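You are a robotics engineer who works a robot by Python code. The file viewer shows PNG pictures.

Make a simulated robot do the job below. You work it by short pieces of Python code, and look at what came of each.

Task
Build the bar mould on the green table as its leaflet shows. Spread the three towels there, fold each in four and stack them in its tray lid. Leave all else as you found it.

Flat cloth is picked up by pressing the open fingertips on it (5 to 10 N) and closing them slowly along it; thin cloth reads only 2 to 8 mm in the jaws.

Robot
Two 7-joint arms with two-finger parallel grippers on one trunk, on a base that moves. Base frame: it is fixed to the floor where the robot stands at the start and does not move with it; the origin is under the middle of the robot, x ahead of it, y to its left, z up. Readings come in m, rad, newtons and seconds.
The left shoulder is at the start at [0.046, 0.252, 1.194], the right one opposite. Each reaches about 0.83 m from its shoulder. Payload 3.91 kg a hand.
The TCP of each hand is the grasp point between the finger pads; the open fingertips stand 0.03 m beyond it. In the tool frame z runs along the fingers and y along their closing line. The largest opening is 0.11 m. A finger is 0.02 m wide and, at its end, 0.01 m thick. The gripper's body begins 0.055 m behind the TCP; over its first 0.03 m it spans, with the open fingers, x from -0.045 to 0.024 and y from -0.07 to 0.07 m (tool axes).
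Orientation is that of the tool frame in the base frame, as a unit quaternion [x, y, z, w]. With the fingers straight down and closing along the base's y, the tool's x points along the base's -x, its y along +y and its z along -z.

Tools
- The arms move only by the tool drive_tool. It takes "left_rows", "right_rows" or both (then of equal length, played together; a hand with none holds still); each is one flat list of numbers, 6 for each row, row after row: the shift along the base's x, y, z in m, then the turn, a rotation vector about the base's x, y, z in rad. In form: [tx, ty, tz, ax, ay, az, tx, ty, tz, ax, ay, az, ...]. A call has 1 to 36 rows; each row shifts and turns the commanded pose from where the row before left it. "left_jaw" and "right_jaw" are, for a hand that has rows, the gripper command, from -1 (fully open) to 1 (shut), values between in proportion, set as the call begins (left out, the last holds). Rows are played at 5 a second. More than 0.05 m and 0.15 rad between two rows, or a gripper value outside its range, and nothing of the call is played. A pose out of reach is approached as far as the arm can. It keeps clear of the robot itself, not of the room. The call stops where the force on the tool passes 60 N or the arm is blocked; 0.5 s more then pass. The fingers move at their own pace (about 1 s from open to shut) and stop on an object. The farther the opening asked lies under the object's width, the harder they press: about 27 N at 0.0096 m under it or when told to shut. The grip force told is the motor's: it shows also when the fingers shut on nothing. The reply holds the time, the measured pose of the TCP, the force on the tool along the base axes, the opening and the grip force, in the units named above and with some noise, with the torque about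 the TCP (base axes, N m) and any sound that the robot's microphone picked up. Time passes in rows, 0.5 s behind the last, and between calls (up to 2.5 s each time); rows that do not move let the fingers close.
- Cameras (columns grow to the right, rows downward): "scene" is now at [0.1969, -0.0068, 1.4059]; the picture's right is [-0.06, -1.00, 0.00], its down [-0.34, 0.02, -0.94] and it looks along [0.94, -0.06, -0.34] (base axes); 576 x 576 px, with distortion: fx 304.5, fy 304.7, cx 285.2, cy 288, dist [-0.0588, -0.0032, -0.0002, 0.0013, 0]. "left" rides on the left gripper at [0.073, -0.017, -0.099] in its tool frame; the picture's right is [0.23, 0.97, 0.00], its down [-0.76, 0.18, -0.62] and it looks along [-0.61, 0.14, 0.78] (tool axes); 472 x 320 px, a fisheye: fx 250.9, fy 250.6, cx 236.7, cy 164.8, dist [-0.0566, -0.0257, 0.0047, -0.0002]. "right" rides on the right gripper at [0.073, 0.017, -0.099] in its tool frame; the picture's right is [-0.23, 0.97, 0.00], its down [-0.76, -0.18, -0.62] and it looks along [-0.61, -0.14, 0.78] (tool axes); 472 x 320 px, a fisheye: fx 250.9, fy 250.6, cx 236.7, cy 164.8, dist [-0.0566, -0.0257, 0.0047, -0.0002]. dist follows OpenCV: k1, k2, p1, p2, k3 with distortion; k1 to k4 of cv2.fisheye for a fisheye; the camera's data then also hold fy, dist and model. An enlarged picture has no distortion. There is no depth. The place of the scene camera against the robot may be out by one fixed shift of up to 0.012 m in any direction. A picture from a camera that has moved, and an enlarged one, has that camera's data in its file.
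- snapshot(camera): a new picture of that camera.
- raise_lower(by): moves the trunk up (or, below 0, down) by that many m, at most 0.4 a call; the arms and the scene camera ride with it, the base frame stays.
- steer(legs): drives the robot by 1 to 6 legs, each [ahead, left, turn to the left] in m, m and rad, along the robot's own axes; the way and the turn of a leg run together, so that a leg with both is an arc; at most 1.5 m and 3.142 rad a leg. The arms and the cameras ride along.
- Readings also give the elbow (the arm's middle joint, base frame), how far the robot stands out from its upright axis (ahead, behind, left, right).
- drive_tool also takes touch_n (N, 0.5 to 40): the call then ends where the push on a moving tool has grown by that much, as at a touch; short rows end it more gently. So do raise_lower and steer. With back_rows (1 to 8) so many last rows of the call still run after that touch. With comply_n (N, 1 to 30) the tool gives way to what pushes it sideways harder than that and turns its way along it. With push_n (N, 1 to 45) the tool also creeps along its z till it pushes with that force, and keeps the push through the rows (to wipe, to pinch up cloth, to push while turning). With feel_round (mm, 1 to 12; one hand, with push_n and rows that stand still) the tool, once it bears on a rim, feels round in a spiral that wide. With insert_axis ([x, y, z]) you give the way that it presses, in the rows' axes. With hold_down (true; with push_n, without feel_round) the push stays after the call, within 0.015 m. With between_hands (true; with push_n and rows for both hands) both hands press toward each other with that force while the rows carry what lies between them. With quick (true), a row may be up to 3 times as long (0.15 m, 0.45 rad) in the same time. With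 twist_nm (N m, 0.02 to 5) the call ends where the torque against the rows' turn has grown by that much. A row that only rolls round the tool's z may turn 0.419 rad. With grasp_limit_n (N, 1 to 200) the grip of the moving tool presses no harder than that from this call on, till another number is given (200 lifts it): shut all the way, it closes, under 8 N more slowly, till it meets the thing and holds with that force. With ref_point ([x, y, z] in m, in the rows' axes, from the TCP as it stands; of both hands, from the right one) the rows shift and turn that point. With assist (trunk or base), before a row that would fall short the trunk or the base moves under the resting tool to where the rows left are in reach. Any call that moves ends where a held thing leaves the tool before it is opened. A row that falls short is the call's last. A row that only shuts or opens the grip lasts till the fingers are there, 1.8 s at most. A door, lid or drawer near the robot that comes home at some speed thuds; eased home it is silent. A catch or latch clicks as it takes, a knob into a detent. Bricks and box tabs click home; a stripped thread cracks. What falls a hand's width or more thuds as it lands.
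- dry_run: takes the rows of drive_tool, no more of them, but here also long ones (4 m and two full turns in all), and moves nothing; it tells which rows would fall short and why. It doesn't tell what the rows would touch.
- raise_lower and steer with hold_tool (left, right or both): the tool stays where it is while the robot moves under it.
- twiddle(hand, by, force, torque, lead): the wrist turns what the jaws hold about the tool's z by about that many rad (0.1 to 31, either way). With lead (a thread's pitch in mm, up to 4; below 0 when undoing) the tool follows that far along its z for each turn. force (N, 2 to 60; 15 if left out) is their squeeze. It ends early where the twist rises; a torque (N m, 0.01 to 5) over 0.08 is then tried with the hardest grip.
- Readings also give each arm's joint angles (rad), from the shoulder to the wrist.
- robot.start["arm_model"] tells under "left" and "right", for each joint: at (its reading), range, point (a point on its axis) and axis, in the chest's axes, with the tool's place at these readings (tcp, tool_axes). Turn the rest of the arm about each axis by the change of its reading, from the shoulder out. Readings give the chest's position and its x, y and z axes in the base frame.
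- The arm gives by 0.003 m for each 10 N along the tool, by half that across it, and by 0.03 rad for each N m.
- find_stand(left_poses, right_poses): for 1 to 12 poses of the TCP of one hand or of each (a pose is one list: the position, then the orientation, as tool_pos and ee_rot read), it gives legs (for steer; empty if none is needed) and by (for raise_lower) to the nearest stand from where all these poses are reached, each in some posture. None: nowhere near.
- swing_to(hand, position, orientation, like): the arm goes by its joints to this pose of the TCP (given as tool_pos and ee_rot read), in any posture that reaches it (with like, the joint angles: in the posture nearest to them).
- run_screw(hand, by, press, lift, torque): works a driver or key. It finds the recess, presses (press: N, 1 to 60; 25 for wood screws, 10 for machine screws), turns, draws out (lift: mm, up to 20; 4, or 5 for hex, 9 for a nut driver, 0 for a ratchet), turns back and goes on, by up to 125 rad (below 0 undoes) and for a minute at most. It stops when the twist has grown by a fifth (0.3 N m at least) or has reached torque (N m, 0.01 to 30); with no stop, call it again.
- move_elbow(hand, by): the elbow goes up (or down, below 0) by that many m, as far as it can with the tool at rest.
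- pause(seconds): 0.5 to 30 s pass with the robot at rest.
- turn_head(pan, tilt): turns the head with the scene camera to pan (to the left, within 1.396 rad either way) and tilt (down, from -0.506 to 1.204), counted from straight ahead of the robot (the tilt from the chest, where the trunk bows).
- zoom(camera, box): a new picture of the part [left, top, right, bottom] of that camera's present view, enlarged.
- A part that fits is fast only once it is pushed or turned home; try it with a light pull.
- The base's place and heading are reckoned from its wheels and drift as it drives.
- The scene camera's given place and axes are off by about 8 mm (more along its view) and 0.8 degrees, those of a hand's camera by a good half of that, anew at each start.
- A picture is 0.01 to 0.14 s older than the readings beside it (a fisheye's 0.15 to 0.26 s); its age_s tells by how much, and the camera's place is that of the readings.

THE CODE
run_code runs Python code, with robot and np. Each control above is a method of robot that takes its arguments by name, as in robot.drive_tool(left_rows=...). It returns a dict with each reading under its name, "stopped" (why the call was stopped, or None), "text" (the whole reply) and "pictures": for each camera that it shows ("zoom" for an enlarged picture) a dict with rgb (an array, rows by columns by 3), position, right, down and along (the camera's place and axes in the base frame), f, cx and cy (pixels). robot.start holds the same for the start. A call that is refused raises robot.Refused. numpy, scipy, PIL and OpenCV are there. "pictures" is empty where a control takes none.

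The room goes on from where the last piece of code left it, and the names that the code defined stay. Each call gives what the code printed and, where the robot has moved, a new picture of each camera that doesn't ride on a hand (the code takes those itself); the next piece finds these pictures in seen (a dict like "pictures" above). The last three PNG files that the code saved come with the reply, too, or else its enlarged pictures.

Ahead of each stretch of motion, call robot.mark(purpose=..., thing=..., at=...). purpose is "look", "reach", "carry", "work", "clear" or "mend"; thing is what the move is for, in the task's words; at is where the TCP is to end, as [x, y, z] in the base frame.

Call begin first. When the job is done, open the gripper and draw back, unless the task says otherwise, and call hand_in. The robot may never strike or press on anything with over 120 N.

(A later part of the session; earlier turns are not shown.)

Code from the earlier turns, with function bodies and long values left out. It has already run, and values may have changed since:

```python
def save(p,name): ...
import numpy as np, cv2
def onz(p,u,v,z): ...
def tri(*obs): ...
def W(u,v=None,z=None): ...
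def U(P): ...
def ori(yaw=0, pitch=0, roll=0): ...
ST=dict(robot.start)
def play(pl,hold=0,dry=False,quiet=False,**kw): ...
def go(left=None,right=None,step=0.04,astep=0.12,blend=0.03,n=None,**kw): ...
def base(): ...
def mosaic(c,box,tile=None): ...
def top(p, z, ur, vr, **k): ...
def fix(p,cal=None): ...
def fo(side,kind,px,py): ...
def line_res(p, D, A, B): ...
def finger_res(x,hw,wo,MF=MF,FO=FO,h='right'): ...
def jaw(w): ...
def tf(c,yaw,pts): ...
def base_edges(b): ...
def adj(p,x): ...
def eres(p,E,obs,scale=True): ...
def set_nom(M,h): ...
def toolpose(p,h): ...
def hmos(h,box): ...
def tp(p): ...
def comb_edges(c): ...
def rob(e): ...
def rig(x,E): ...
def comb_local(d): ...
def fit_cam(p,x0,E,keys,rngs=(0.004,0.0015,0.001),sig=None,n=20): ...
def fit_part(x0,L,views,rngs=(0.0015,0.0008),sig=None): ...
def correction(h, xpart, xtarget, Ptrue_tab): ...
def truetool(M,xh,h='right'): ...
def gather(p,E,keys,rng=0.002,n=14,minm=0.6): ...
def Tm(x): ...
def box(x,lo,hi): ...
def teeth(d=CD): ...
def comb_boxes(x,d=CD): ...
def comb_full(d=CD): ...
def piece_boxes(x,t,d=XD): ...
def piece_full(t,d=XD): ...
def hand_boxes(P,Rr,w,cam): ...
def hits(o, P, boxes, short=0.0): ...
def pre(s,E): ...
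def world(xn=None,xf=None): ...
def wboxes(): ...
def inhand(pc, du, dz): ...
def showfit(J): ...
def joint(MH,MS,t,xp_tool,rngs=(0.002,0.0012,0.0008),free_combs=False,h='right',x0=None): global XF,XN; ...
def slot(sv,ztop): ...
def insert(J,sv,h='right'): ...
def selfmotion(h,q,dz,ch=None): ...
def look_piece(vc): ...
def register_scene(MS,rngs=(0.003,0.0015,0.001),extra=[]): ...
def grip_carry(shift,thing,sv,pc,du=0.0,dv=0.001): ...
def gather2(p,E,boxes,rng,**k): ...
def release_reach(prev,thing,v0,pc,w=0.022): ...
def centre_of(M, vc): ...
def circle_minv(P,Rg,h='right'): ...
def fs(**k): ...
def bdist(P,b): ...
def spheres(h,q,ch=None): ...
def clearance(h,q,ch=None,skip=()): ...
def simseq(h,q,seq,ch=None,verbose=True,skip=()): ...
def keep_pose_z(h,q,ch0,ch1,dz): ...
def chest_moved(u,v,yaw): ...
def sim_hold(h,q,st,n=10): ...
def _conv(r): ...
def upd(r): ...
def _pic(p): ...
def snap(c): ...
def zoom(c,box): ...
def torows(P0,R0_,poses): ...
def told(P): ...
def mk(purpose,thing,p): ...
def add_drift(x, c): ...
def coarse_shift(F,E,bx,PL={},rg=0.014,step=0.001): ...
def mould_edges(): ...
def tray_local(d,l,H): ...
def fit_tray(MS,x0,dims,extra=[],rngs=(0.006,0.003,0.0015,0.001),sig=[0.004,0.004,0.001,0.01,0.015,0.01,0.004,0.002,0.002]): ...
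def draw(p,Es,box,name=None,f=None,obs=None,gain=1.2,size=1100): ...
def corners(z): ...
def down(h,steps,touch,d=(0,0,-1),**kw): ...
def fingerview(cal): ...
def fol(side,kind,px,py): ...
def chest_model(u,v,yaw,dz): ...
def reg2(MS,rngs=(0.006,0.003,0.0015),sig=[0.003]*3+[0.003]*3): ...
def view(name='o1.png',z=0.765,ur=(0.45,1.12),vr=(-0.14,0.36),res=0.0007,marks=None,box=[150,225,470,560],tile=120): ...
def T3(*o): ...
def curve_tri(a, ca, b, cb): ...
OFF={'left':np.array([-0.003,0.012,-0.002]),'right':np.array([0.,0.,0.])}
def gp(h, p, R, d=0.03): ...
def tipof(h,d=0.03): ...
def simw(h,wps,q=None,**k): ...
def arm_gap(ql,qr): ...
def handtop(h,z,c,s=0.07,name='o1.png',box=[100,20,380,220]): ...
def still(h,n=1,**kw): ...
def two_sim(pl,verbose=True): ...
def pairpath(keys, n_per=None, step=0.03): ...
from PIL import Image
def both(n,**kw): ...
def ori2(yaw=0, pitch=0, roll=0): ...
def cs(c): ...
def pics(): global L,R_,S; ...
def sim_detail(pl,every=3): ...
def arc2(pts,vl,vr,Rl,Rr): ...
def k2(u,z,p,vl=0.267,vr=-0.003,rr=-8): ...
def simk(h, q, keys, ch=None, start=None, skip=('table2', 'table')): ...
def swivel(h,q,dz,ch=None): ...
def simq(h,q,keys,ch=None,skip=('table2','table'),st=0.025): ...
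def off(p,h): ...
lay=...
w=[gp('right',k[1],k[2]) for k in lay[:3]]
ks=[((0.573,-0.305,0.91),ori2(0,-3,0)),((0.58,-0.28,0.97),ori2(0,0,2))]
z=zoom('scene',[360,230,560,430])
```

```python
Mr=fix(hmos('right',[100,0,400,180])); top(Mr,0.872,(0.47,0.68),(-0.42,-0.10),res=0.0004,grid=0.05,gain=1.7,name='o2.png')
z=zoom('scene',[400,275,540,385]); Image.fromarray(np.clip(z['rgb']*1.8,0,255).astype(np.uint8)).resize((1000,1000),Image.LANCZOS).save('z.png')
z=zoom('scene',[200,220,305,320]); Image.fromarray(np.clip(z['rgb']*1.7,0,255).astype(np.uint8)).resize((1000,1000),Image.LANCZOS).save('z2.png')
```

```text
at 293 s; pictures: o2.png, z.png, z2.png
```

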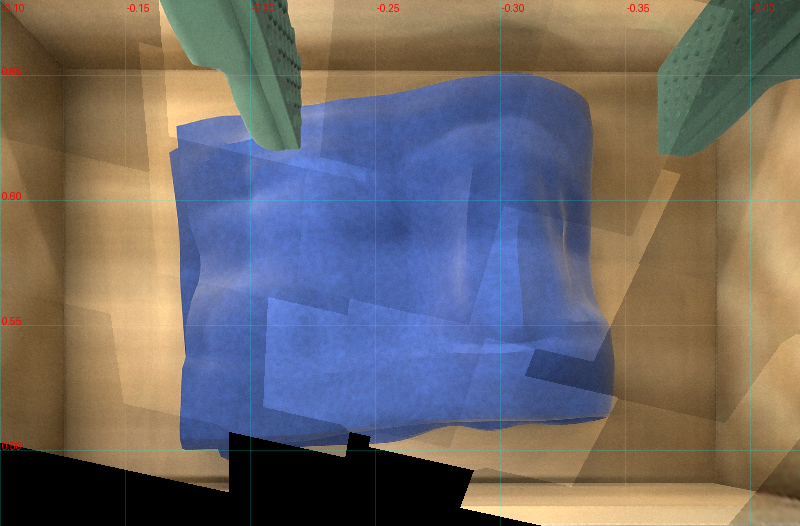

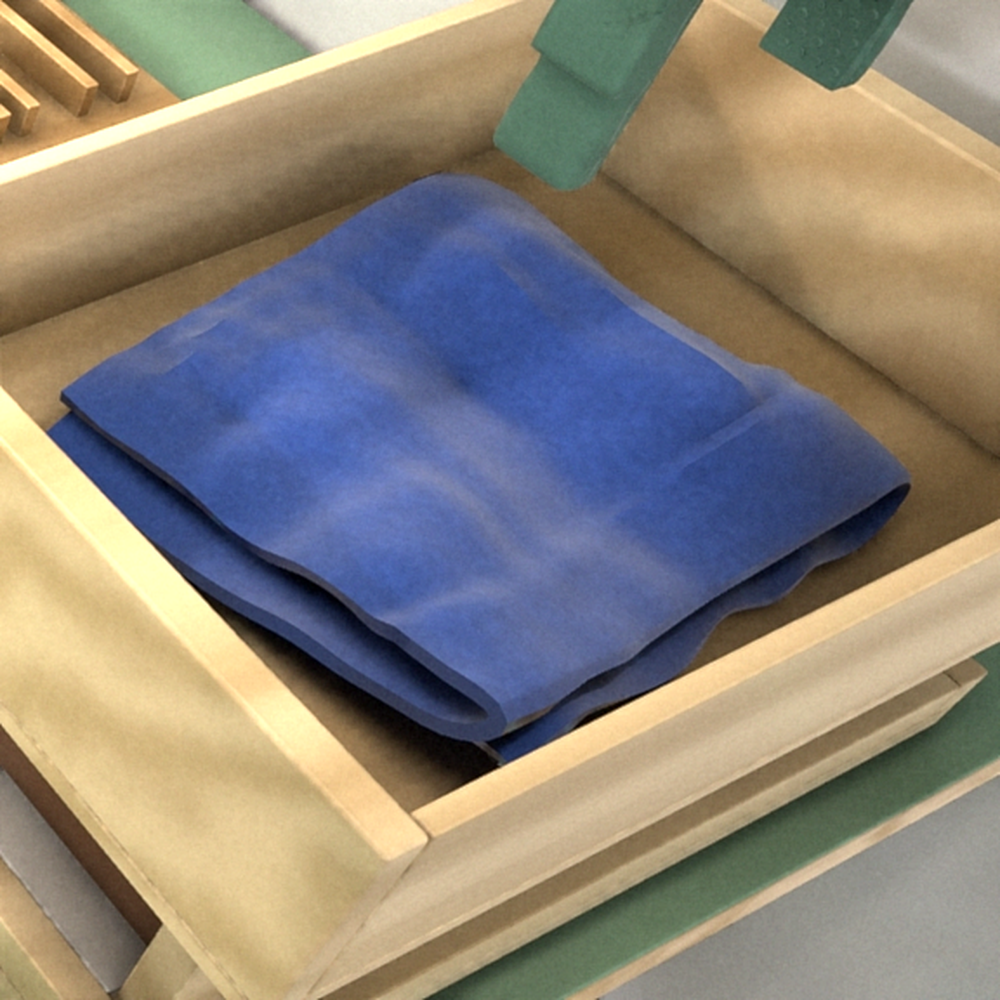

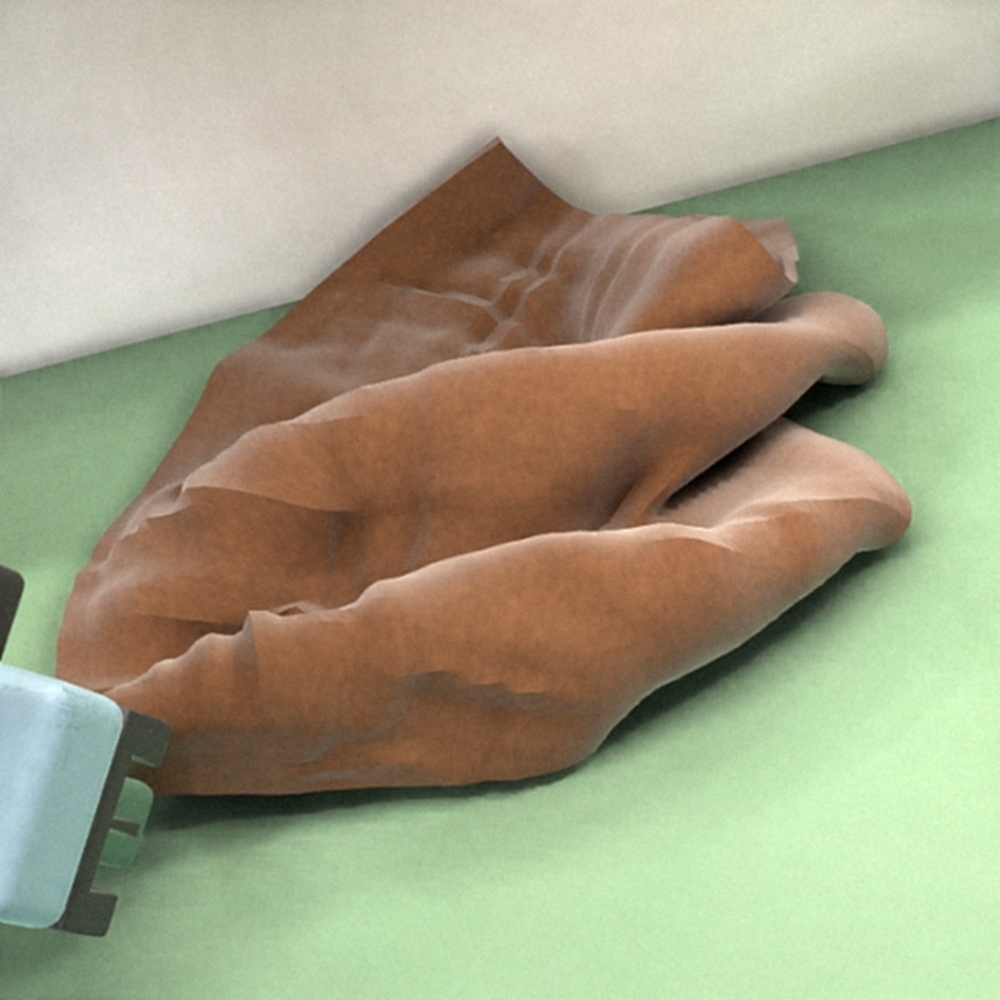

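```python
print(tipof('left'),tipof('right'))
keys=[((0.85,0.175,0.783),ori(-45,33),(0.60,-0.22,0.985),ori2(0,4,2)),
      ((0.75,0.235,0.782),ori(-45,22),(0.68,-0.10,0.985),ori2(-5,14,0)),
      ((0.65,0.275,0.782),ori(-45,12),(0.77,-0.03,0.93),ori2(-10,22,0))]
pl=pairpath(keys,step=0.022); q=two_sim(pl); sim_detail(pl,4)
mk('work','brown towel: draw it out by one corner',(0.65,0.267,0.812))
r=play(pl,hold=2,right_jaw=jaw(0.06))
def view(name='o1.png',z=0.765,ur=(0.45,1.12),vr=(-0.14,0.36),res=0.0007,marks=None,box=[110,200,440,560],tile=120):
    M=fix(mosaic('scene',box,tile=tile)); top(M,z,ur,vr,res=res,grid=0.05,gain=1.4,name=name,marks=marks); return M
pics(); M=view()
```

```text
[0.8959 0.1439 0.7847] [ 0.5806 -0.2796  0.9699]
17 rows {'gap': (0.207, 'body', 'body', 16), 'left': (0.062, 'cam', 'table', 0), 'right': (0.044, 'elbow', 'wallR', 0)} err 0.000 marg 0.27 [ 1.71  0.46 -1.57  1.88  1.11 -1.35  0.65] [ 1.87  0.86 -1.32  1.85  1.17 -1.49  1.14]
0  | l el [0.57 0.43 1.02] q [ 1.7 -0.  -1.4  0.8  1.2 -0.8  0. ] (0.098, 'wrist', 'shelf') | r el [ 0.29 -0.36  1.13] q [ 1.9  1.5 -1.2  1.9  1.7 -1.7  0.4] (0.044, 'elbow', 'wallR')
4  | l el [0.57 0.5  1.01] q [ 1.7  0.2 -1.5  1.2  1.1 -1.   0.3] (0.118, 'wrist', 'shelf') | r el [ 0.34 -0.36  1.13] q [ 1.9  1.4 -1.2  2.   1.6 -1.7  0.7] (0.053, 'elbow', 'wallR')
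8  | l el [0.56 0.54 1.02] q [ 1.7  0.3 -1.5  1.5  1.1 -1.1  0.4] (0.146, 'wrist', 'shelf') | r el [ 0.4  -0.33  1.12] q [ 2.   1.2 -1.2  2.1  1.5 -1.7  0.9] (0.077, 'elbow', 'wallR')
12  | l el [0.55 0.58 1.02] q [ 1.7  0.4 -1.5  1.7  1.1 -1.2  0.5] (0.184, 'wrist', 'shelf') | r el [ 0.46 -0.3   1.11] q [ 1.9  1.  -1.3  2.   1.3 -1.6  1.1] (0.109, 'body', 'trayF')
16  | l el [0.55 0.59 1.02] q [ 1.7  0.5 -1.6  1.9  1.1 -1.4  0.6] (0.219, 'wrist', 'shelf') | r el [ 0.49 -0.27  1.09] q [ 1.9  0.9 -1.3  1.9  1.2 -1.5  1.1] (0.091, 'body', 'shelf')
t=296.6 stopped=None
 left uvz=[0.6485 0.2675 0.8129] zax=[ 0.148 -0.149 -0.978] yax=[ 0.707  0.707 -0.   ] F=[0.4 0.1 0.4] Tq=[-0.04  0.02  0.  ] w=0.0051 g=18.9 elbow=[0.545 0.594 1.021] q=[ 1.7   0.46 -1.56  1.88  1.1  -1.36  0.65]
 right uvz=[ 0.7585 -0.0302  0.9577] zax=[ 0.383 -0.001 -0.924] yax=[0.163 0.984 0.067] F=[-0.2 -0.4  0. ] Tq=[ 0.03 -0.03  0.03] w=0.0605 g=0.1 elbow=[ 0.491 -0.266  1.09 ] q=[ 1.86  0.86 -1.3   1.86  1.16 -1.5   1.14]
  >> left_mean force: [0.05, 0.17, 0.39] | right_mean force: [0.0, -0.26, 0.09] | left joints allow a turn about the tool's z of: [3.84, -2.967] | right joints allow a turn about the tool's z of: [1.92, -4.189]
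at 297 s; pictures: scene, l.png, r.png, o1.png
```

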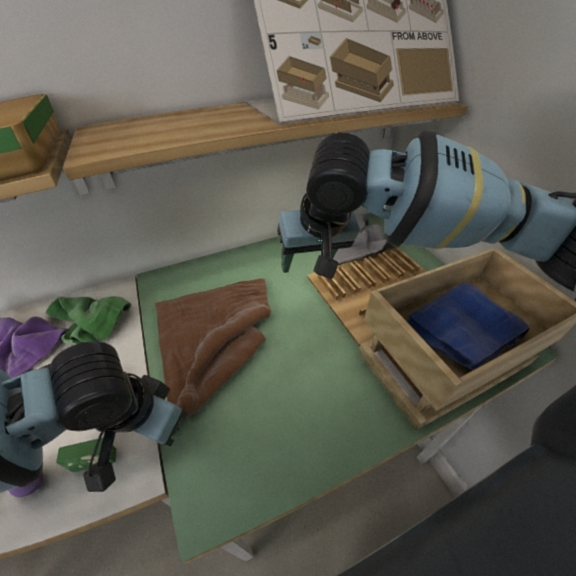

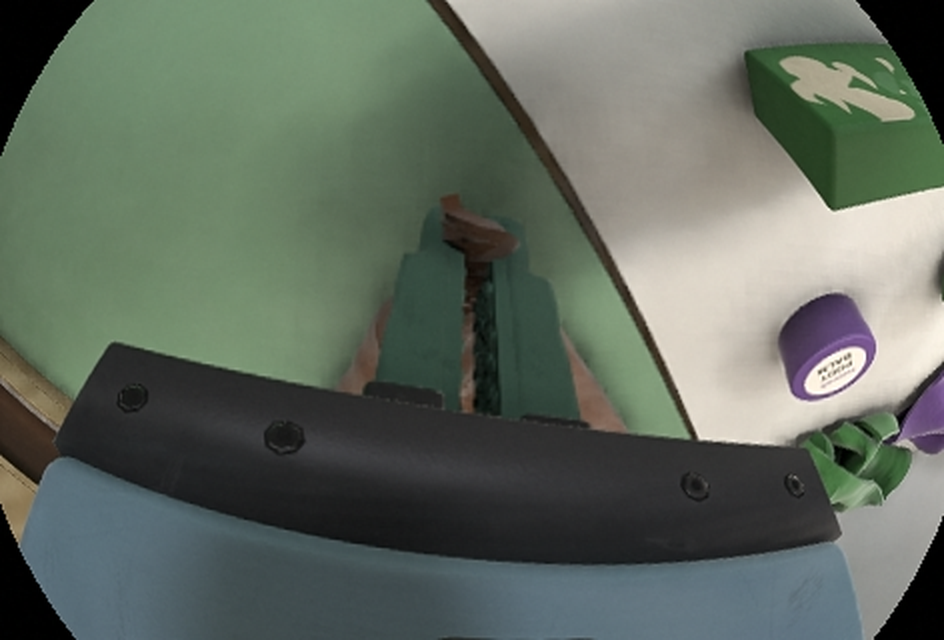

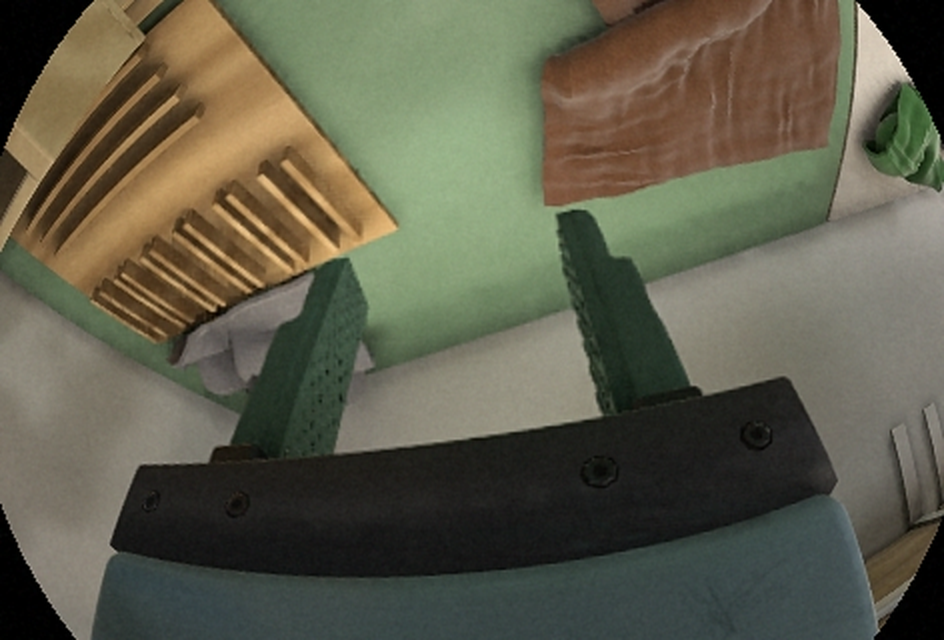

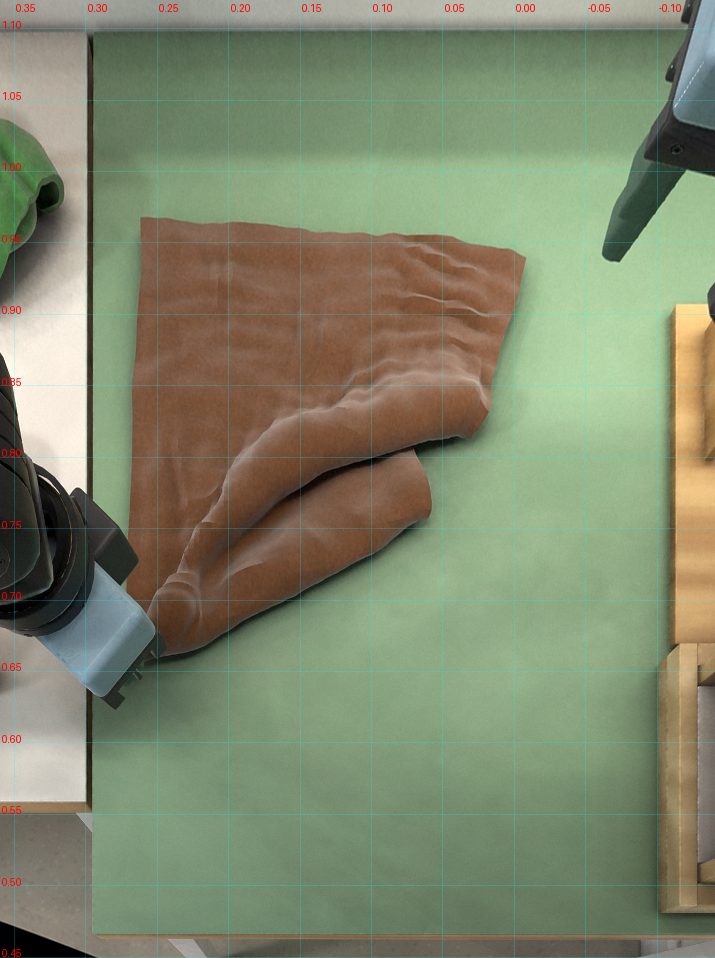

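```python
keys=[((0.59,0.272,0.782),ori(-42,8),(0.81,0.09,0.88),ori(15,25)),
      ((0.535,0.268,0.782),ori(-40,4),(0.835,0.235,0.825),ori(42,26))]
pl=pairpath(keys,step=0.03); q=two_sim(pl); sim_detail(pl,4)
mk('reach','brown towel, second corner',(0.835,0.235,0.795))
r=play(pl,hold=2)
handtop('right',0.765,(0.84,0.235),s=0.07,name='o2.png'); M=view()
```

```text
11 rows {'gap': (0.104, 'body', 'cam', 7), 'left': (0.1, 'body', 'table', 0), 'right': (0.043, 'elbow', 'trayL', 9)} err 0.000 marg 0.38 [ 1.65  0.4  -1.6   2.13  1.1  -1.57  1.03] [ 1.77  0.21 -1.44  1.23  1.16 -1.1   0.31]
0  | l el [0.54 0.59 1.02] q [ 1.7  0.5 -1.6  1.9  1.1 -1.4  0.7] (0.226, 'wrist', 'shelf') | r el [ 0.5  -0.26  1.09] q [ 1.9  0.8 -1.3  1.8  1.1 -1.5  1.1] (0.087, 'elbow', 'trayN')
4  | l el [0.54 0.59 1.01] q [ 1.7  0.4 -1.6  2.   1.1 -1.5  0.9] (0.263, 'fore', 'shelf') | r el [ 0.54 -0.19  1.07] q [ 1.8  0.6 -1.4  1.7  1.1 -1.3  0.8] (0.078, 'elbow', 'trayN')
8  | l el [0.55 0.58 1.01] q [ 1.7  0.4 -1.6  2.1  1.1 -1.5  1. ] (0.272, 'elbow', 'shelf') | r el [ 0.57 -0.1   1.05] q [ 1.8  0.3 -1.4  1.4  1.1 -1.2  0.5] (0.045, 'elbow', 'trayL')
10  | l el [0.55 0.57 1.  ] q [ 1.7  0.4 -1.6  2.1  1.1 -1.6  1. ] (0.273, 'elbow', 'shelf') | r el [ 0.57 -0.07  1.04] q [ 1.8  0.2 -1.4  1.2  1.2 -1.1  0.3] (0.044, 'elbow', 'trayL')
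t=299.3 stopped=None
 left uvz=[0.5365 0.2571 0.8142] zax=[ 0.053 -0.043 -0.998] yax=[0.64  0.768 0.001] F=[ 0.1 -0.4  0.5] Tq=[ 0.03 -0.02 -0.03] w=0.0051 g=18.7 elbow=[0.546 0.574 1.005] q=[ 1.65  0.4  -1.6   2.13  1.1  -1.57  1.03]
 right uvz=[0.8256 0.2261 0.8525] zax=[ 0.324  0.289 -0.901] yax=[-0.67   0.742 -0.003] F=[-0.1 -0.6  0.2] Tq=[ 0.05 -0.    0.03] w=0.0605 g=0.1 elbow=[ 0.575 -0.072  1.04 ] q=[ 1.77  0.21 -1.44  1.22  1.15 -1.11  0.3 ]
  >> left_mean force: [-0.02, -0.28, 0.45] | right_mean force: [0.04, -0.28, -0.03] | left joints allow a turn about the tool's z of: [4.189, -2.269] | right joints allow a turn about the tool's z of: [3.316, -3.316]
at 299 s; pictures: scene, o2.png, o1.png
```

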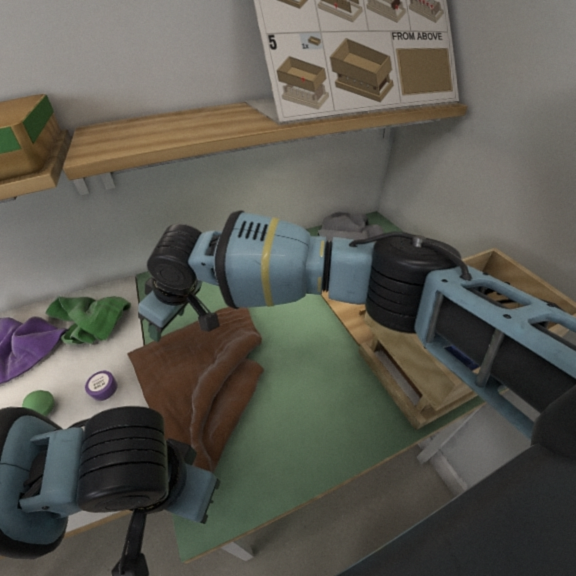

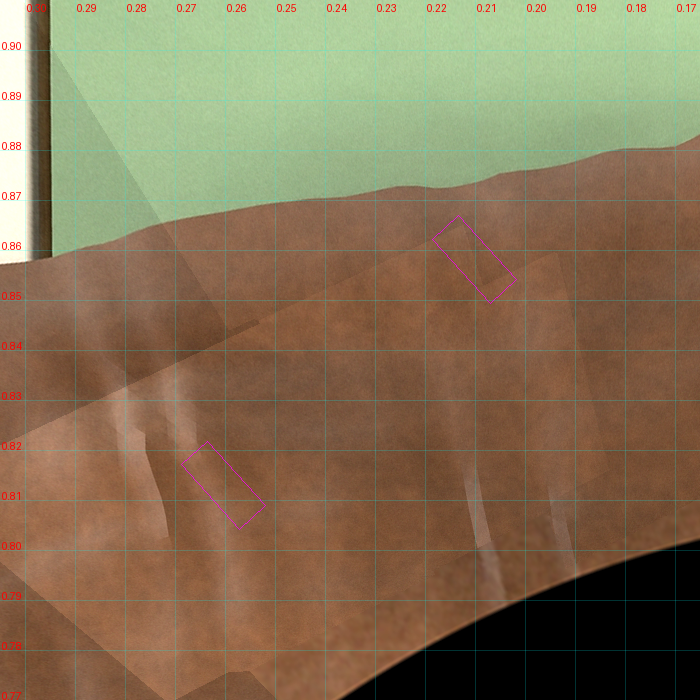

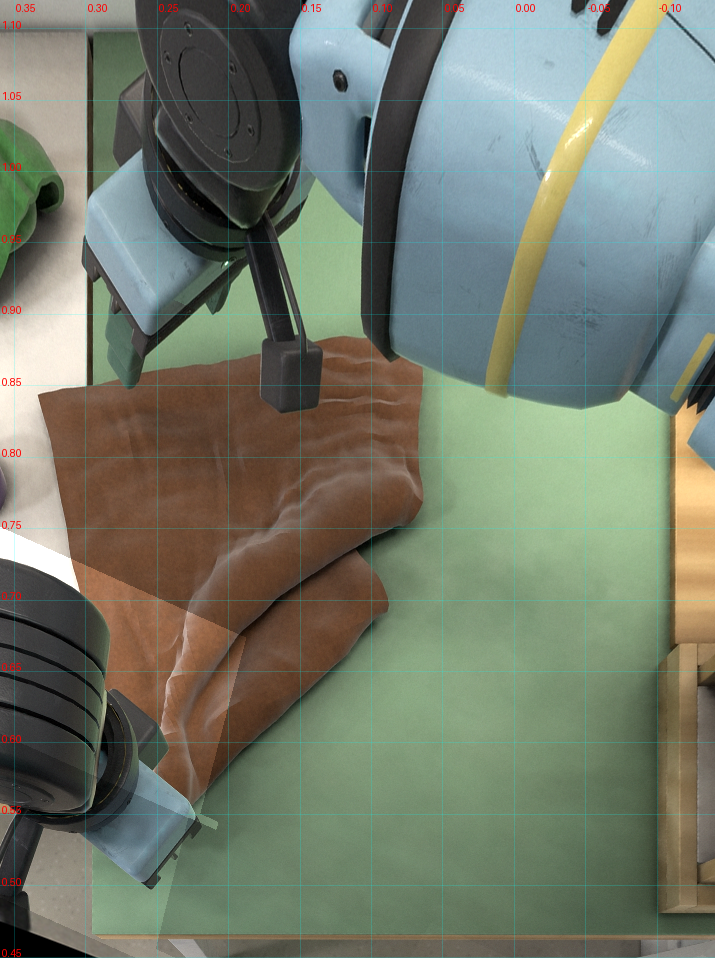

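```python
handtop('right',0.765,(0.82,0.32),s=0.09,name='o2.png',box=[230,20,470,220])
simk('right',ST['right_joint angles'],[('h',(0.828,0.31,0.80),ori(55,28)),('g',(0.831,0.315,0.768),ori(55,28))])
```

```text
h        el [ 0.572 -0.01   1.026] q [ 1.73  0.02 -1.44  1.    1.23 -1.01  0.01] clr (0.043, 'elbow', 'trayL') err 0.000 marg 0.42
g        el [0.566 0.006 1.013] q [ 1.68 -0.03 -1.45  0.89  1.22 -0.95 -0.05] clr (0.062, 'elbow', 'trayL') err 0.000 marg 0.37
at 299 s; pictures: o2.png
```

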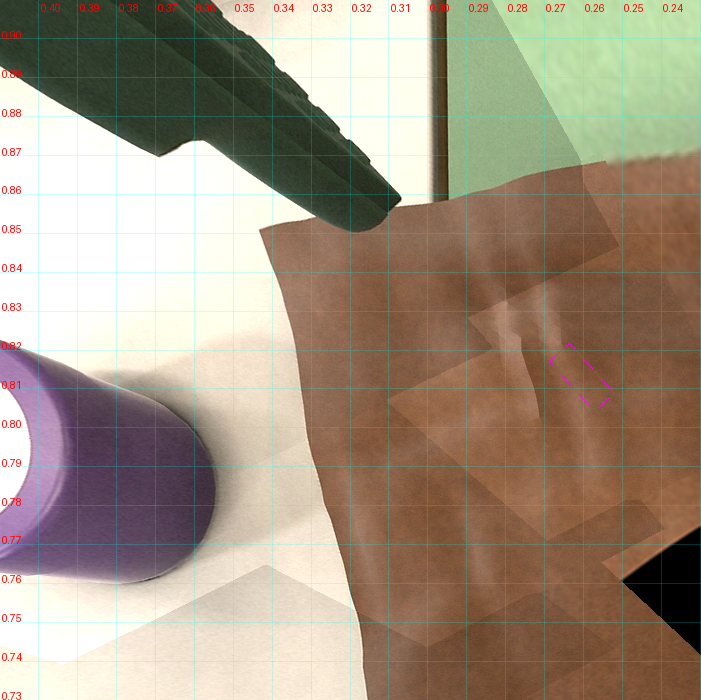

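```python
r=go(right=[gp('right',(0.829,0.311,0.792),ori(52,27))],step=0.025,hold=2,right_jaw=jaw(0.05))
handtop('right',0.765,(0.82,0.32),s=0.07,name='o2.png',box=[130,20,430,220]); pics()
```

```text
t=300.9 stopped=None
 right uvz=[0.8208 0.2996 0.8189] zax=[ 0.277  0.358 -0.892] yax=[-0.788  0.616  0.003] F=[ 0.  -0.7 -0.3] Tq=[ 0.09 -0.01  0.03] w=0.0506 g=0.0 elbow=[ 0.571 -0.003  1.026] q=[ 1.72  0.   -1.45  0.97  1.21 -1.01  0.07]
  >> left_mean force: [0.34, -0.36, 0.34] | right_mean force: [-0.03, -0.54, -0.03] | right joints allow a turn about the tool's z of: [3.316, -2.967]
at 301 s; pictures: scene, o2.png, l.png, r.png
```

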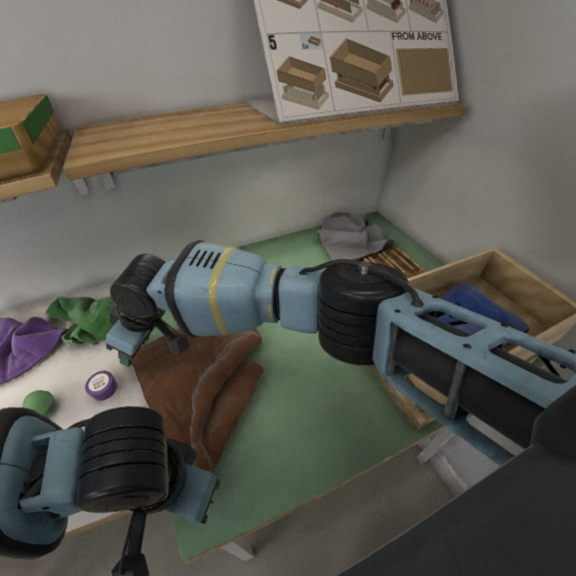

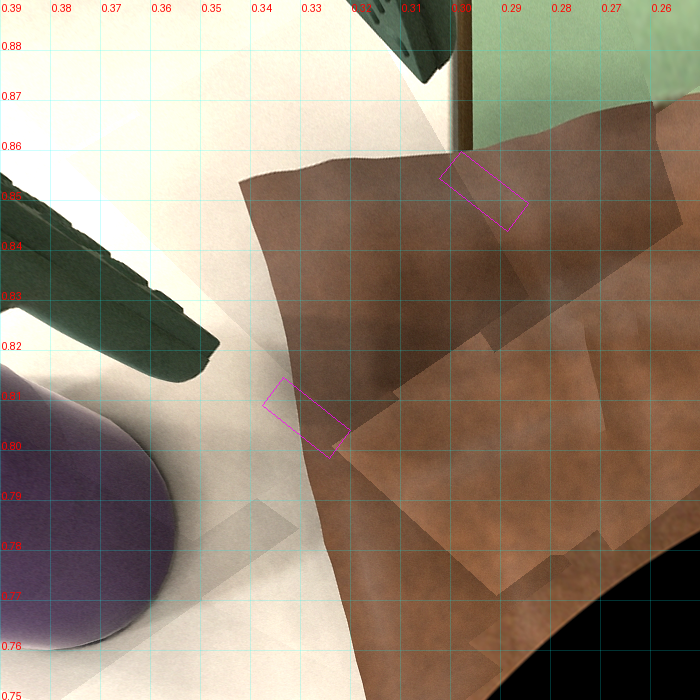

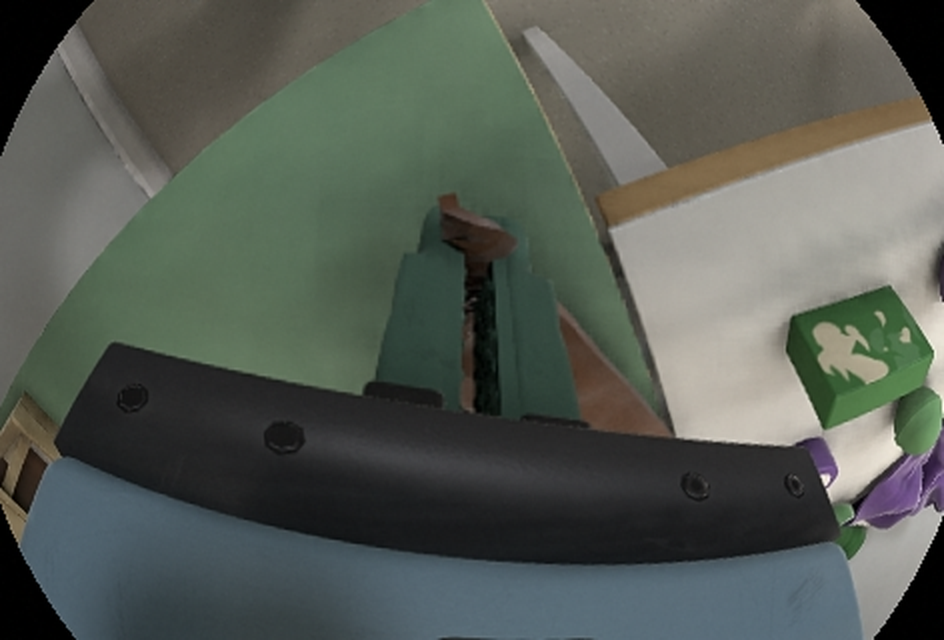

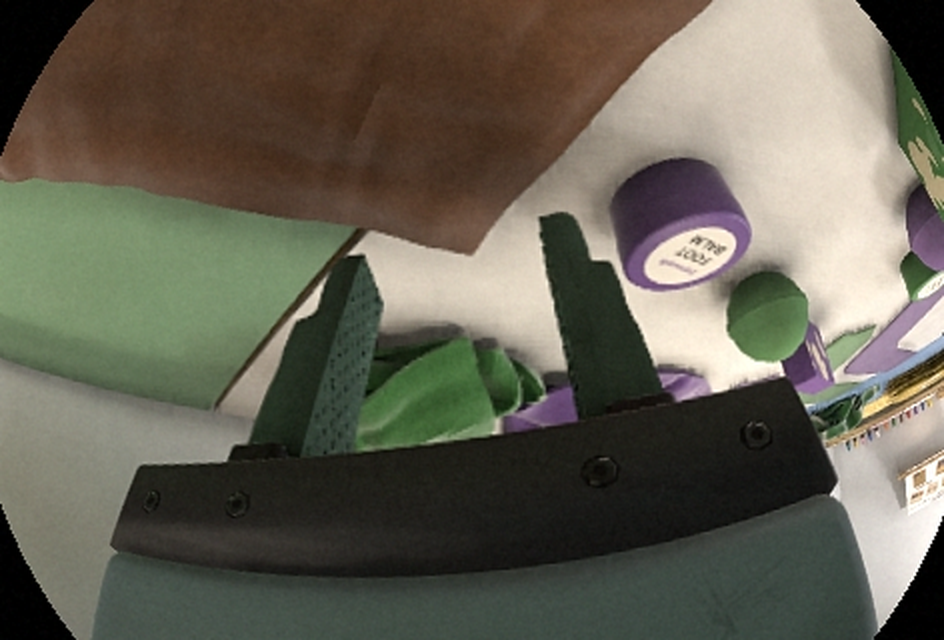

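```python
r=go(right=[gp('right',(0.8375,0.320,0.775),ori(55,26))],step=0.015,quiet=True)
r=down('right',[0.003,0.002,0.002,0.002,0.002],4); print(tipof('right'))
r=still('right',5,right_jaw=1,push_n=4); print(tipof('right'))
pics()
```

```text
t=303.3 stopped=stopped in row 5 (right hand): the force on the tool changed by as much as was asked; the commanded pose now lies on the row's line, as far along as the tool got
 right uvz=[0.8294 0.3097 0.7952] zax=[ 0.256  0.363 -0.896] yax=[-0.817  0.577  0.001] F=[-0.1 -0.7  0.8] Tq=[0.06 0.03 0.04] w=0.0506 g=0.0 elbow=[0.564 0.028 1.018] q=[ 1.69 -0.09 -1.43  0.78  1.25 -0.98 -0.1 ]
  >> right joints allow a turn about the tool's z of: [3.316, -2.793] | stopped in row 5 (right hand): the force on the tool changed by as much as was asked; the commanded pose now lies on the row's line, as far along as the tool got
[0.8371 0.3206 0.7683]
t=309.3 stopped=None
 right uvz=[0.8302 0.3092 0.7954] zax=[ 0.255  0.36  -0.897] yax=[-0.82   0.573 -0.004] F=[-0.1 -2.8  2.9] Tq=[-0.04 -0.07  0.  ] w=0.0048 g=7.4 elbow=[0.564 0.028 1.018] q=[ 1.69 -0.1  -1.43  0.76  1.25 -0.98 -0.12]
  >> left_mean force: [0.1, -0.23, 0.16] | right_mean force: [-0.84, -2.75, 3.06] | right joints allow a turn about the tool's z of: [3.316, -2.793]
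[0.8379 0.32   0.7685]
at 309 s; pictures: scene, l.png, r.png
```

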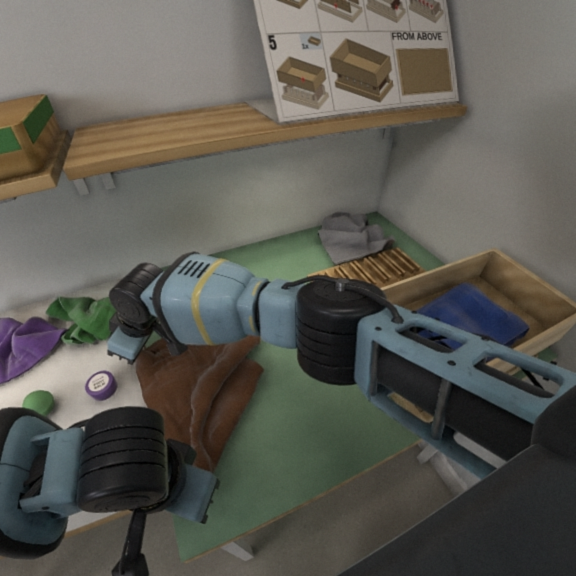

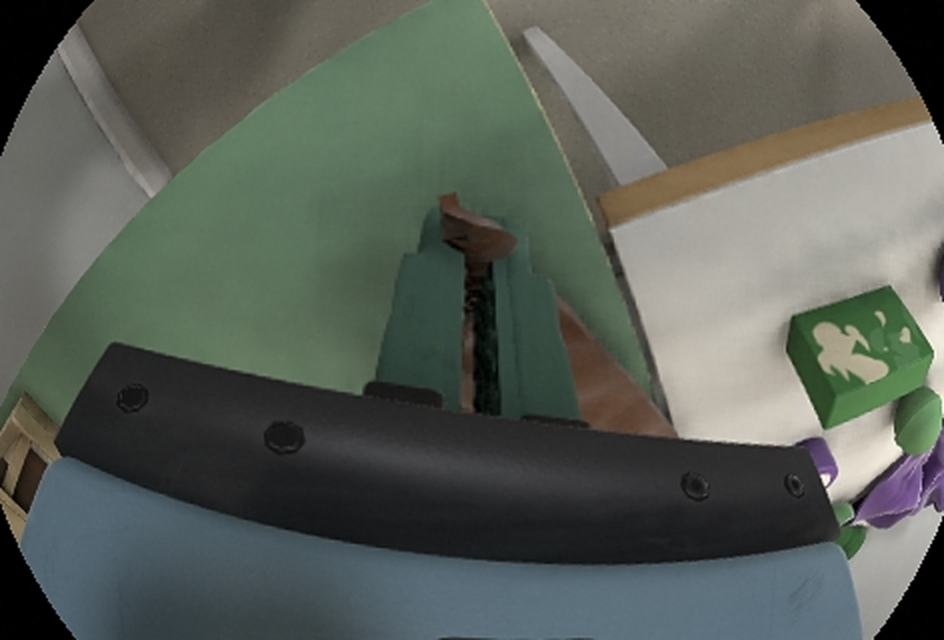

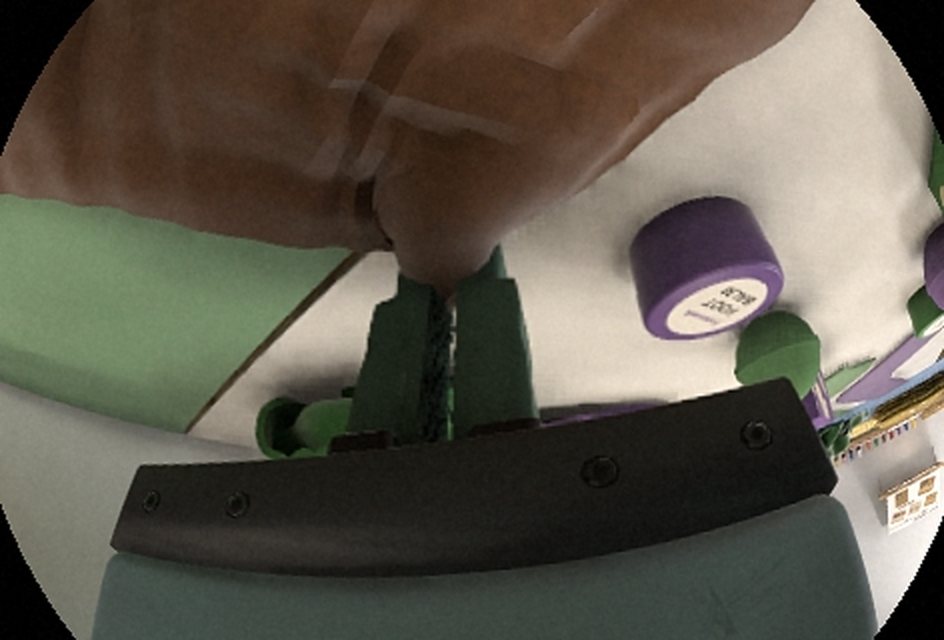

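```python
lift=[((0.545,0.268,0.83),ori2(-45,6,-4),(0.83,0.28,0.83),ori2(48,18,18)),
      ((0.56,0.27,0.95),ori2(-70,12,-10),(0.81,0.14,0.95),ori2(20,24,14)),
      ((0.575,0.272,1.04),ori2(-105,18,-16),(0.715,0.02,1.04),ori2(-15,24,14)),
      ((0.575,0.275,1.06),ori2(-135,18,-20),(0.58,-0.02,1.06),ori2(-45,15,20))]
layk=[((0.555,0.275,1.02),ori2(-135,14,-18),(0.555,-0.02,1.02),ori2(-45,10,18)),
      ((0.60,0.275,0.975),ori2(-135,16,-14),(0.60,-0.02,0.975),ori2(-45,12,12)),
      ((0.76,0.275,0.82),ori2(-135,18,-4),(0.76,-0.02,0.82),ori2(-45,12,0)),
      ((0.825,0.275,0.775),ori2(-135,18,0),(0.825,-0.02,0.775),ori2(-45,12,-4))]
pl=pairpath(lift+layk,step=0.035); q=two_sim(pl); sim_detail(pl,3)
```

```text
31 rows {'gap': (0.065, 'body', 'fore', 0), 'left': (0.077, 'body', 'table', 30), 'right': (0.016, 'body', 'trayF', 26)} err 0.000 marg 0.12 [ 1.8   0.18 -1.61  1.17  1.09 -1.24 -1.28] [ 1.68  0.57 -1.37  1.31  1.08 -1.37  1.54]
0  | l el [0.55 0.57 1.01] q [ 1.7  0.4 -1.6  2.1  1.1 -1.6  1. ] (0.268, 'elbow', 'shelf') | r el [0.57 0.01 1.02] q [ 1.7 -0.  -1.4  0.9  1.2 -1.   0. ] (0.073, 'elbow', 'trayL')
3  | l el [0.56 0.58 1.05] q [ 1.8  0.4 -1.5  2.2  1.2 -1.6  0.9] (0.251, 'elbow', 'shelf') | r el [ 0.58 -0.07  1.06] q [ 1.8  0.2 -1.4  1.3  1.1 -1.2  0.4] (0.058, 'elbow', 'trayL')
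6  | l el [0.56 0.59 1.09] q [ 1.9  0.5 -1.4  2.3  1.3 -1.6  0.7] (0.244, 'elbow', 'shelf') | r el [ 0.57 -0.15  1.08] q [ 1.9  0.4 -1.3  1.6  1.2 -1.3  0.7] (0.055, 'body', 'shelf')
9  | l el [0.56 0.6  1.13] q [ 2.   0.5 -1.3  2.3  1.4 -1.6  0.4] (0.246, 'elbow', 'shelf') | r el [ 0.53 -0.21  1.1 ] q [ 1.9  0.7 -1.2  1.8  1.2 -1.5  1.1] (0.09, 'body', 'shelf')
12  | l el [0.56 0.61 1.16] q [ 2.1  0.5 -1.2  2.3  1.5 -1.6 -0. ] (0.253, 'elbow', 'shelf') | r el [ 0.49 -0.27  1.12] q [ 1.9  0.9 -1.1  2.   1.4 -1.6  1.4] (0.114, 'elbow', 'trayN')
15  | l el [0.55 0.62 1.16] q [ 2.1  0.5 -1.2  2.3  1.5 -1.6 -0.3] (0.258, 'elbow', 'shelf') | r el [ 0.44 -0.31  1.12] q [ 1.9  1.1 -1.   2.2  1.6 -1.6  1.8] (0.097, 'elbow', 'wallR')
18  | l el [0.55 0.62 1.15] q [ 2.1  0.6 -1.2  2.3  1.5 -1.6 -0.5] (0.259, 'elbow', 'shelf') | r el [ 0.38 -0.34  1.12] q [ 1.9  1.3 -0.9  2.4  1.8 -1.5  2. ] (0.068, 'elbow', 'wallR')
21  | l el [0.55 0.61 1.11] q [ 2.   0.5 -1.4  2.2  1.3 -1.5 -0.7] (0.235, 'cam', 'shelf') | r el [ 0.42 -0.32  1.1 ] q [ 1.8  1.1 -1.1  2.3  1.5 -1.6  1.9] (0.088, 'elbow', 'wallR')
24  | l el [0.56 0.6  1.09] q [ 1.9  0.5 -1.5  1.9  1.2 -1.4 -0.9] (0.178, 'cam', 'shelf') | r el [ 0.46 -0.29  1.07] q [ 1.7  1.  -1.2  2.   1.3 -1.5  1.8] (0.038, 'body', 'trayL')
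27  | l el [0.57 0.56 1.06] q [ 1.8  0.3 -1.6  1.6  1.1 -1.3 -1.1] (0.137, 'wrist', 'shelf') | r el [ 0.5  -0.24  1.04] q [ 1.7  0.8 -1.3  1.7  1.1 -1.5  1.7] (0.03, 'body', 'trayF')
30  | l el [0.57 0.5  1.04] q [ 1.8  0.2 -1.6  1.2  1.1 -1.2 -1.3] (0.104, 'wrist', 'shelf') | r el [ 0.53 -0.19  1.03] q [ 1.7  0.6 -1.4  1.3  1.1 -1.4  1.5] (0.019, 'fore', 'trayL')
at 309 s; pictures: none, as the robot has not moved
```

```python
lift=[((0.545,0.268,0.83),ori2(-45,6,-4),(0.83,0.28,0.83),ori2(48,18,18)),
      ((0.56,0.272,0.95),ori2(-70,12,-10),(0.81,0.145,0.95),ori2(20,24,14)),
      ((0.575,0.278,1.04),ori2(-105,18,-16),(0.715,0.03,1.04),ori2(-15,24,14)),
      ((0.575,0.283,1.06),ori2(-135,18,-20),(0.58,-0.008,1.06),ori2(-45,15,15))]
pl=pairpath(lift,step=0.03); q=two_sim(pl)
print([round(float(np.linalg.norm((a[0]+a[1].apply([0,0,.03])+W(OFF['left']))-(b[0]+b[1].apply([0,0,.03])))),3) for a,b in zip(pl['left'],pl['right'])])
mk('work','brown towel: lift by two corners to spread it',(0.572,-0.015,1.088))
r=play(pl,hold=3,right_jaw=1,left_jaw=1)
pics(); z=zoom('scene',[40,200,400,560]); save(z,'z.png')
```

```text
20 rows {'gap': (0.065, 'body', 'fore', 0), 'left': (0.113, 'body', 'table', 0), 'right': (0.055, 'body', 'shelf', 7)} err 0.000 marg 0.16 [ 2.12  0.59 -1.16  2.31  1.55 -1.58 -0.58] [ 1.97  1.12 -0.94  2.35  1.77 -1.66  2.07]
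[0.302, 0.292, 0.284, 0.279, 0.275, 0.273, 0.274, 0.277, 0.278, 0.274, 0.271, 0.271, 0.274, 0.28, 0.283, 0.279, 0.279, 0.283, 0.287, 0.291]
t=314.0 stopped=None
 left uvz=[0.5691 0.2807 1.0885] zax=[ 0.305 -0.324 -0.895] yax=[ 0.676 -0.589  0.443] F=[-0.3  0.1  0.6] Tq=[-0.01  0.02  0.05] w=0.0051 g=18.3 elbow=[0.545 0.632 1.159] q=[ 2.11  0.58 -1.15  2.31  1.55 -1.59 -0.58]
 right uvz=[ 0.5718 -0.0142  1.087 ] zax=[ 0.26   0.255 -0.931] yax=[0.684 0.632 0.364] F=[-0.6 -0.2 -0.4] Tq=[ 0.03 -0.1   0.02] w=0.0045 g=5.9 elbow=[ 0.422 -0.323  1.131] q=[ 1.95  1.12 -0.93  2.36  1.77 -1.66  2.08]
  >> left_mean force: [-0.14, 0.51, 0.68] | right_mean force: [-0.49, -0.14, 0.03] | left joints allow a turn about the tool's z of: [2.443, -3.491] | right joints allow a turn about the tool's z of: [0.873, -5.061]
at 315 s; pictures: scene, l.png, r.png, z.png
```

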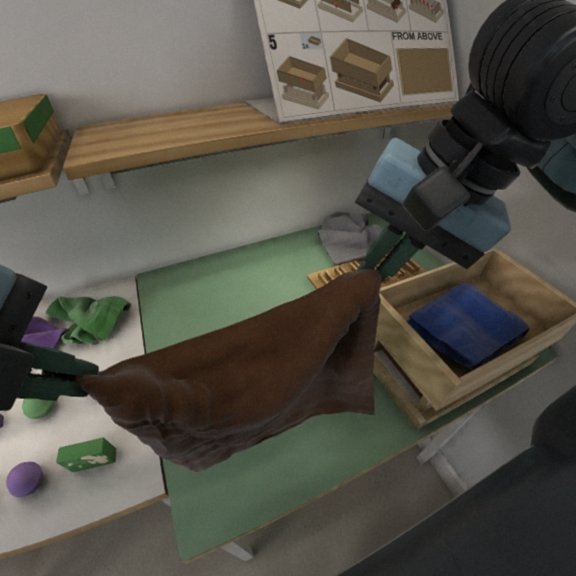

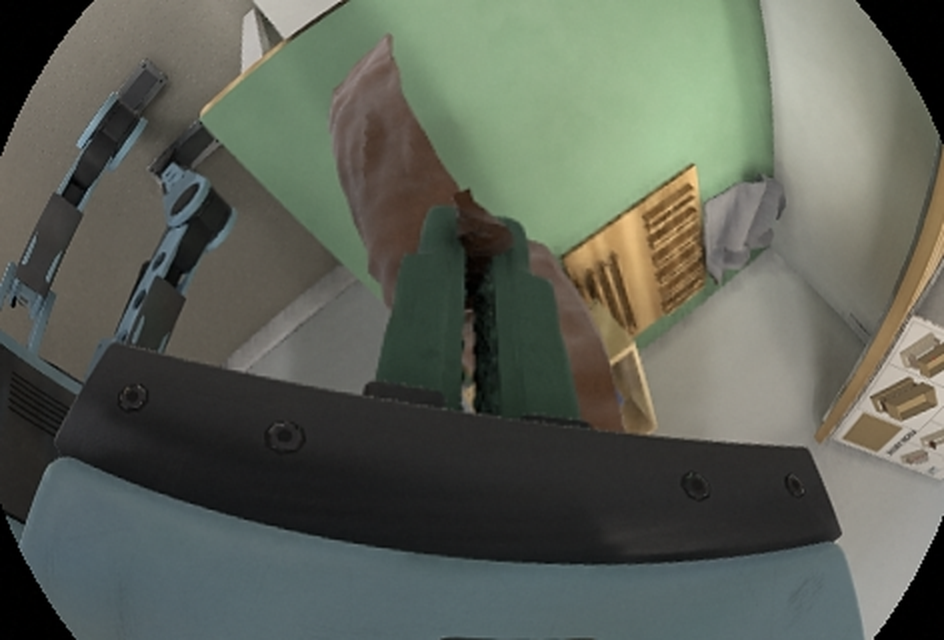

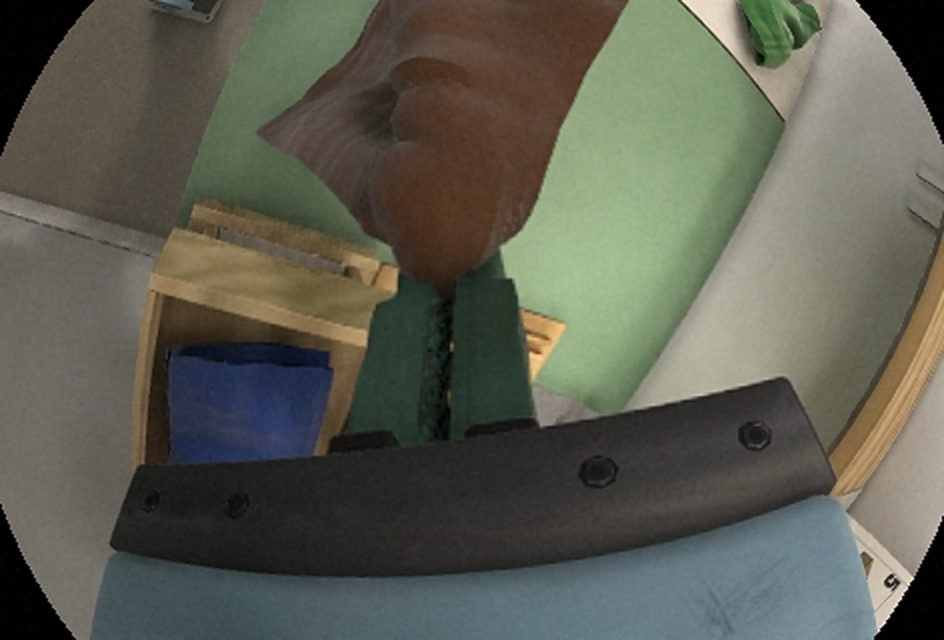

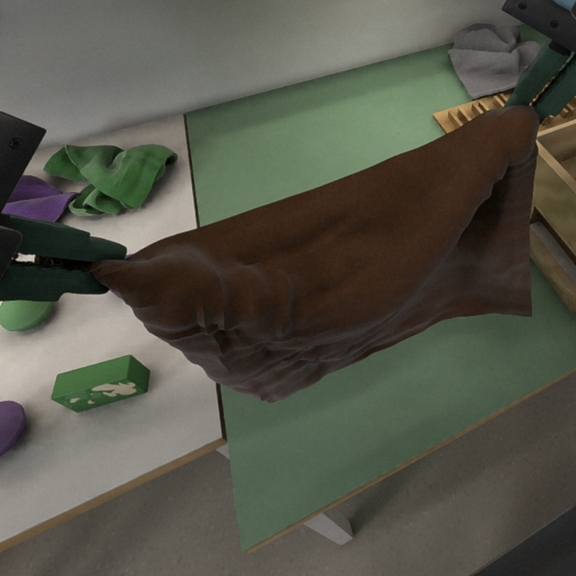

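```python
pics()
P,e=tri((S,374,413.5),(R_,129,66)); print('H',U(P),e)
for zz in (0.80,0.82,0.85): print(zz,'F',U(onz(off(L,'left'),194,17.5,zz)),'bulge',U(onz(off(L,'left'),167,46,zz)),'scene low',U(onz(S,197,470,zz)))
z=zoom('left',[120,0,290,170]); Image.fromarray(np.clip(z['rgb']*1.6,0,255).astype(np.uint8)).resize((944,944),Image.LANCZOS).save('z.png')
z=zoom('scene',[100,360,260,520]); Image.fromarray(np.clip(z['rgb']*2.0,0,255).astype(np.uint8)).resize((944,944),Image.LANCZOS).save('z2.png')
```

```text
H [ 0.5159 -0.0248  0.8324] [0.0009, 0.0009]
0.8 F [0.6287 0.263  0.8   ] bulge [0.571  0.2493 0.8   ] scene low [0.5594 0.243  0.8   ]
0.82 F [0.6257 0.2694 0.82  ] bulge [0.5712 0.2565 0.82  ] scene low [0.5525 0.2402 0.82  ]
0.85 F [0.6212 0.2791 0.85  ] bulge [0.5715 0.2673 0.85  ] scene low [0.542  0.2359 0.85  ]
at 316 s; pictures: r.png, z.png, z2.png
```

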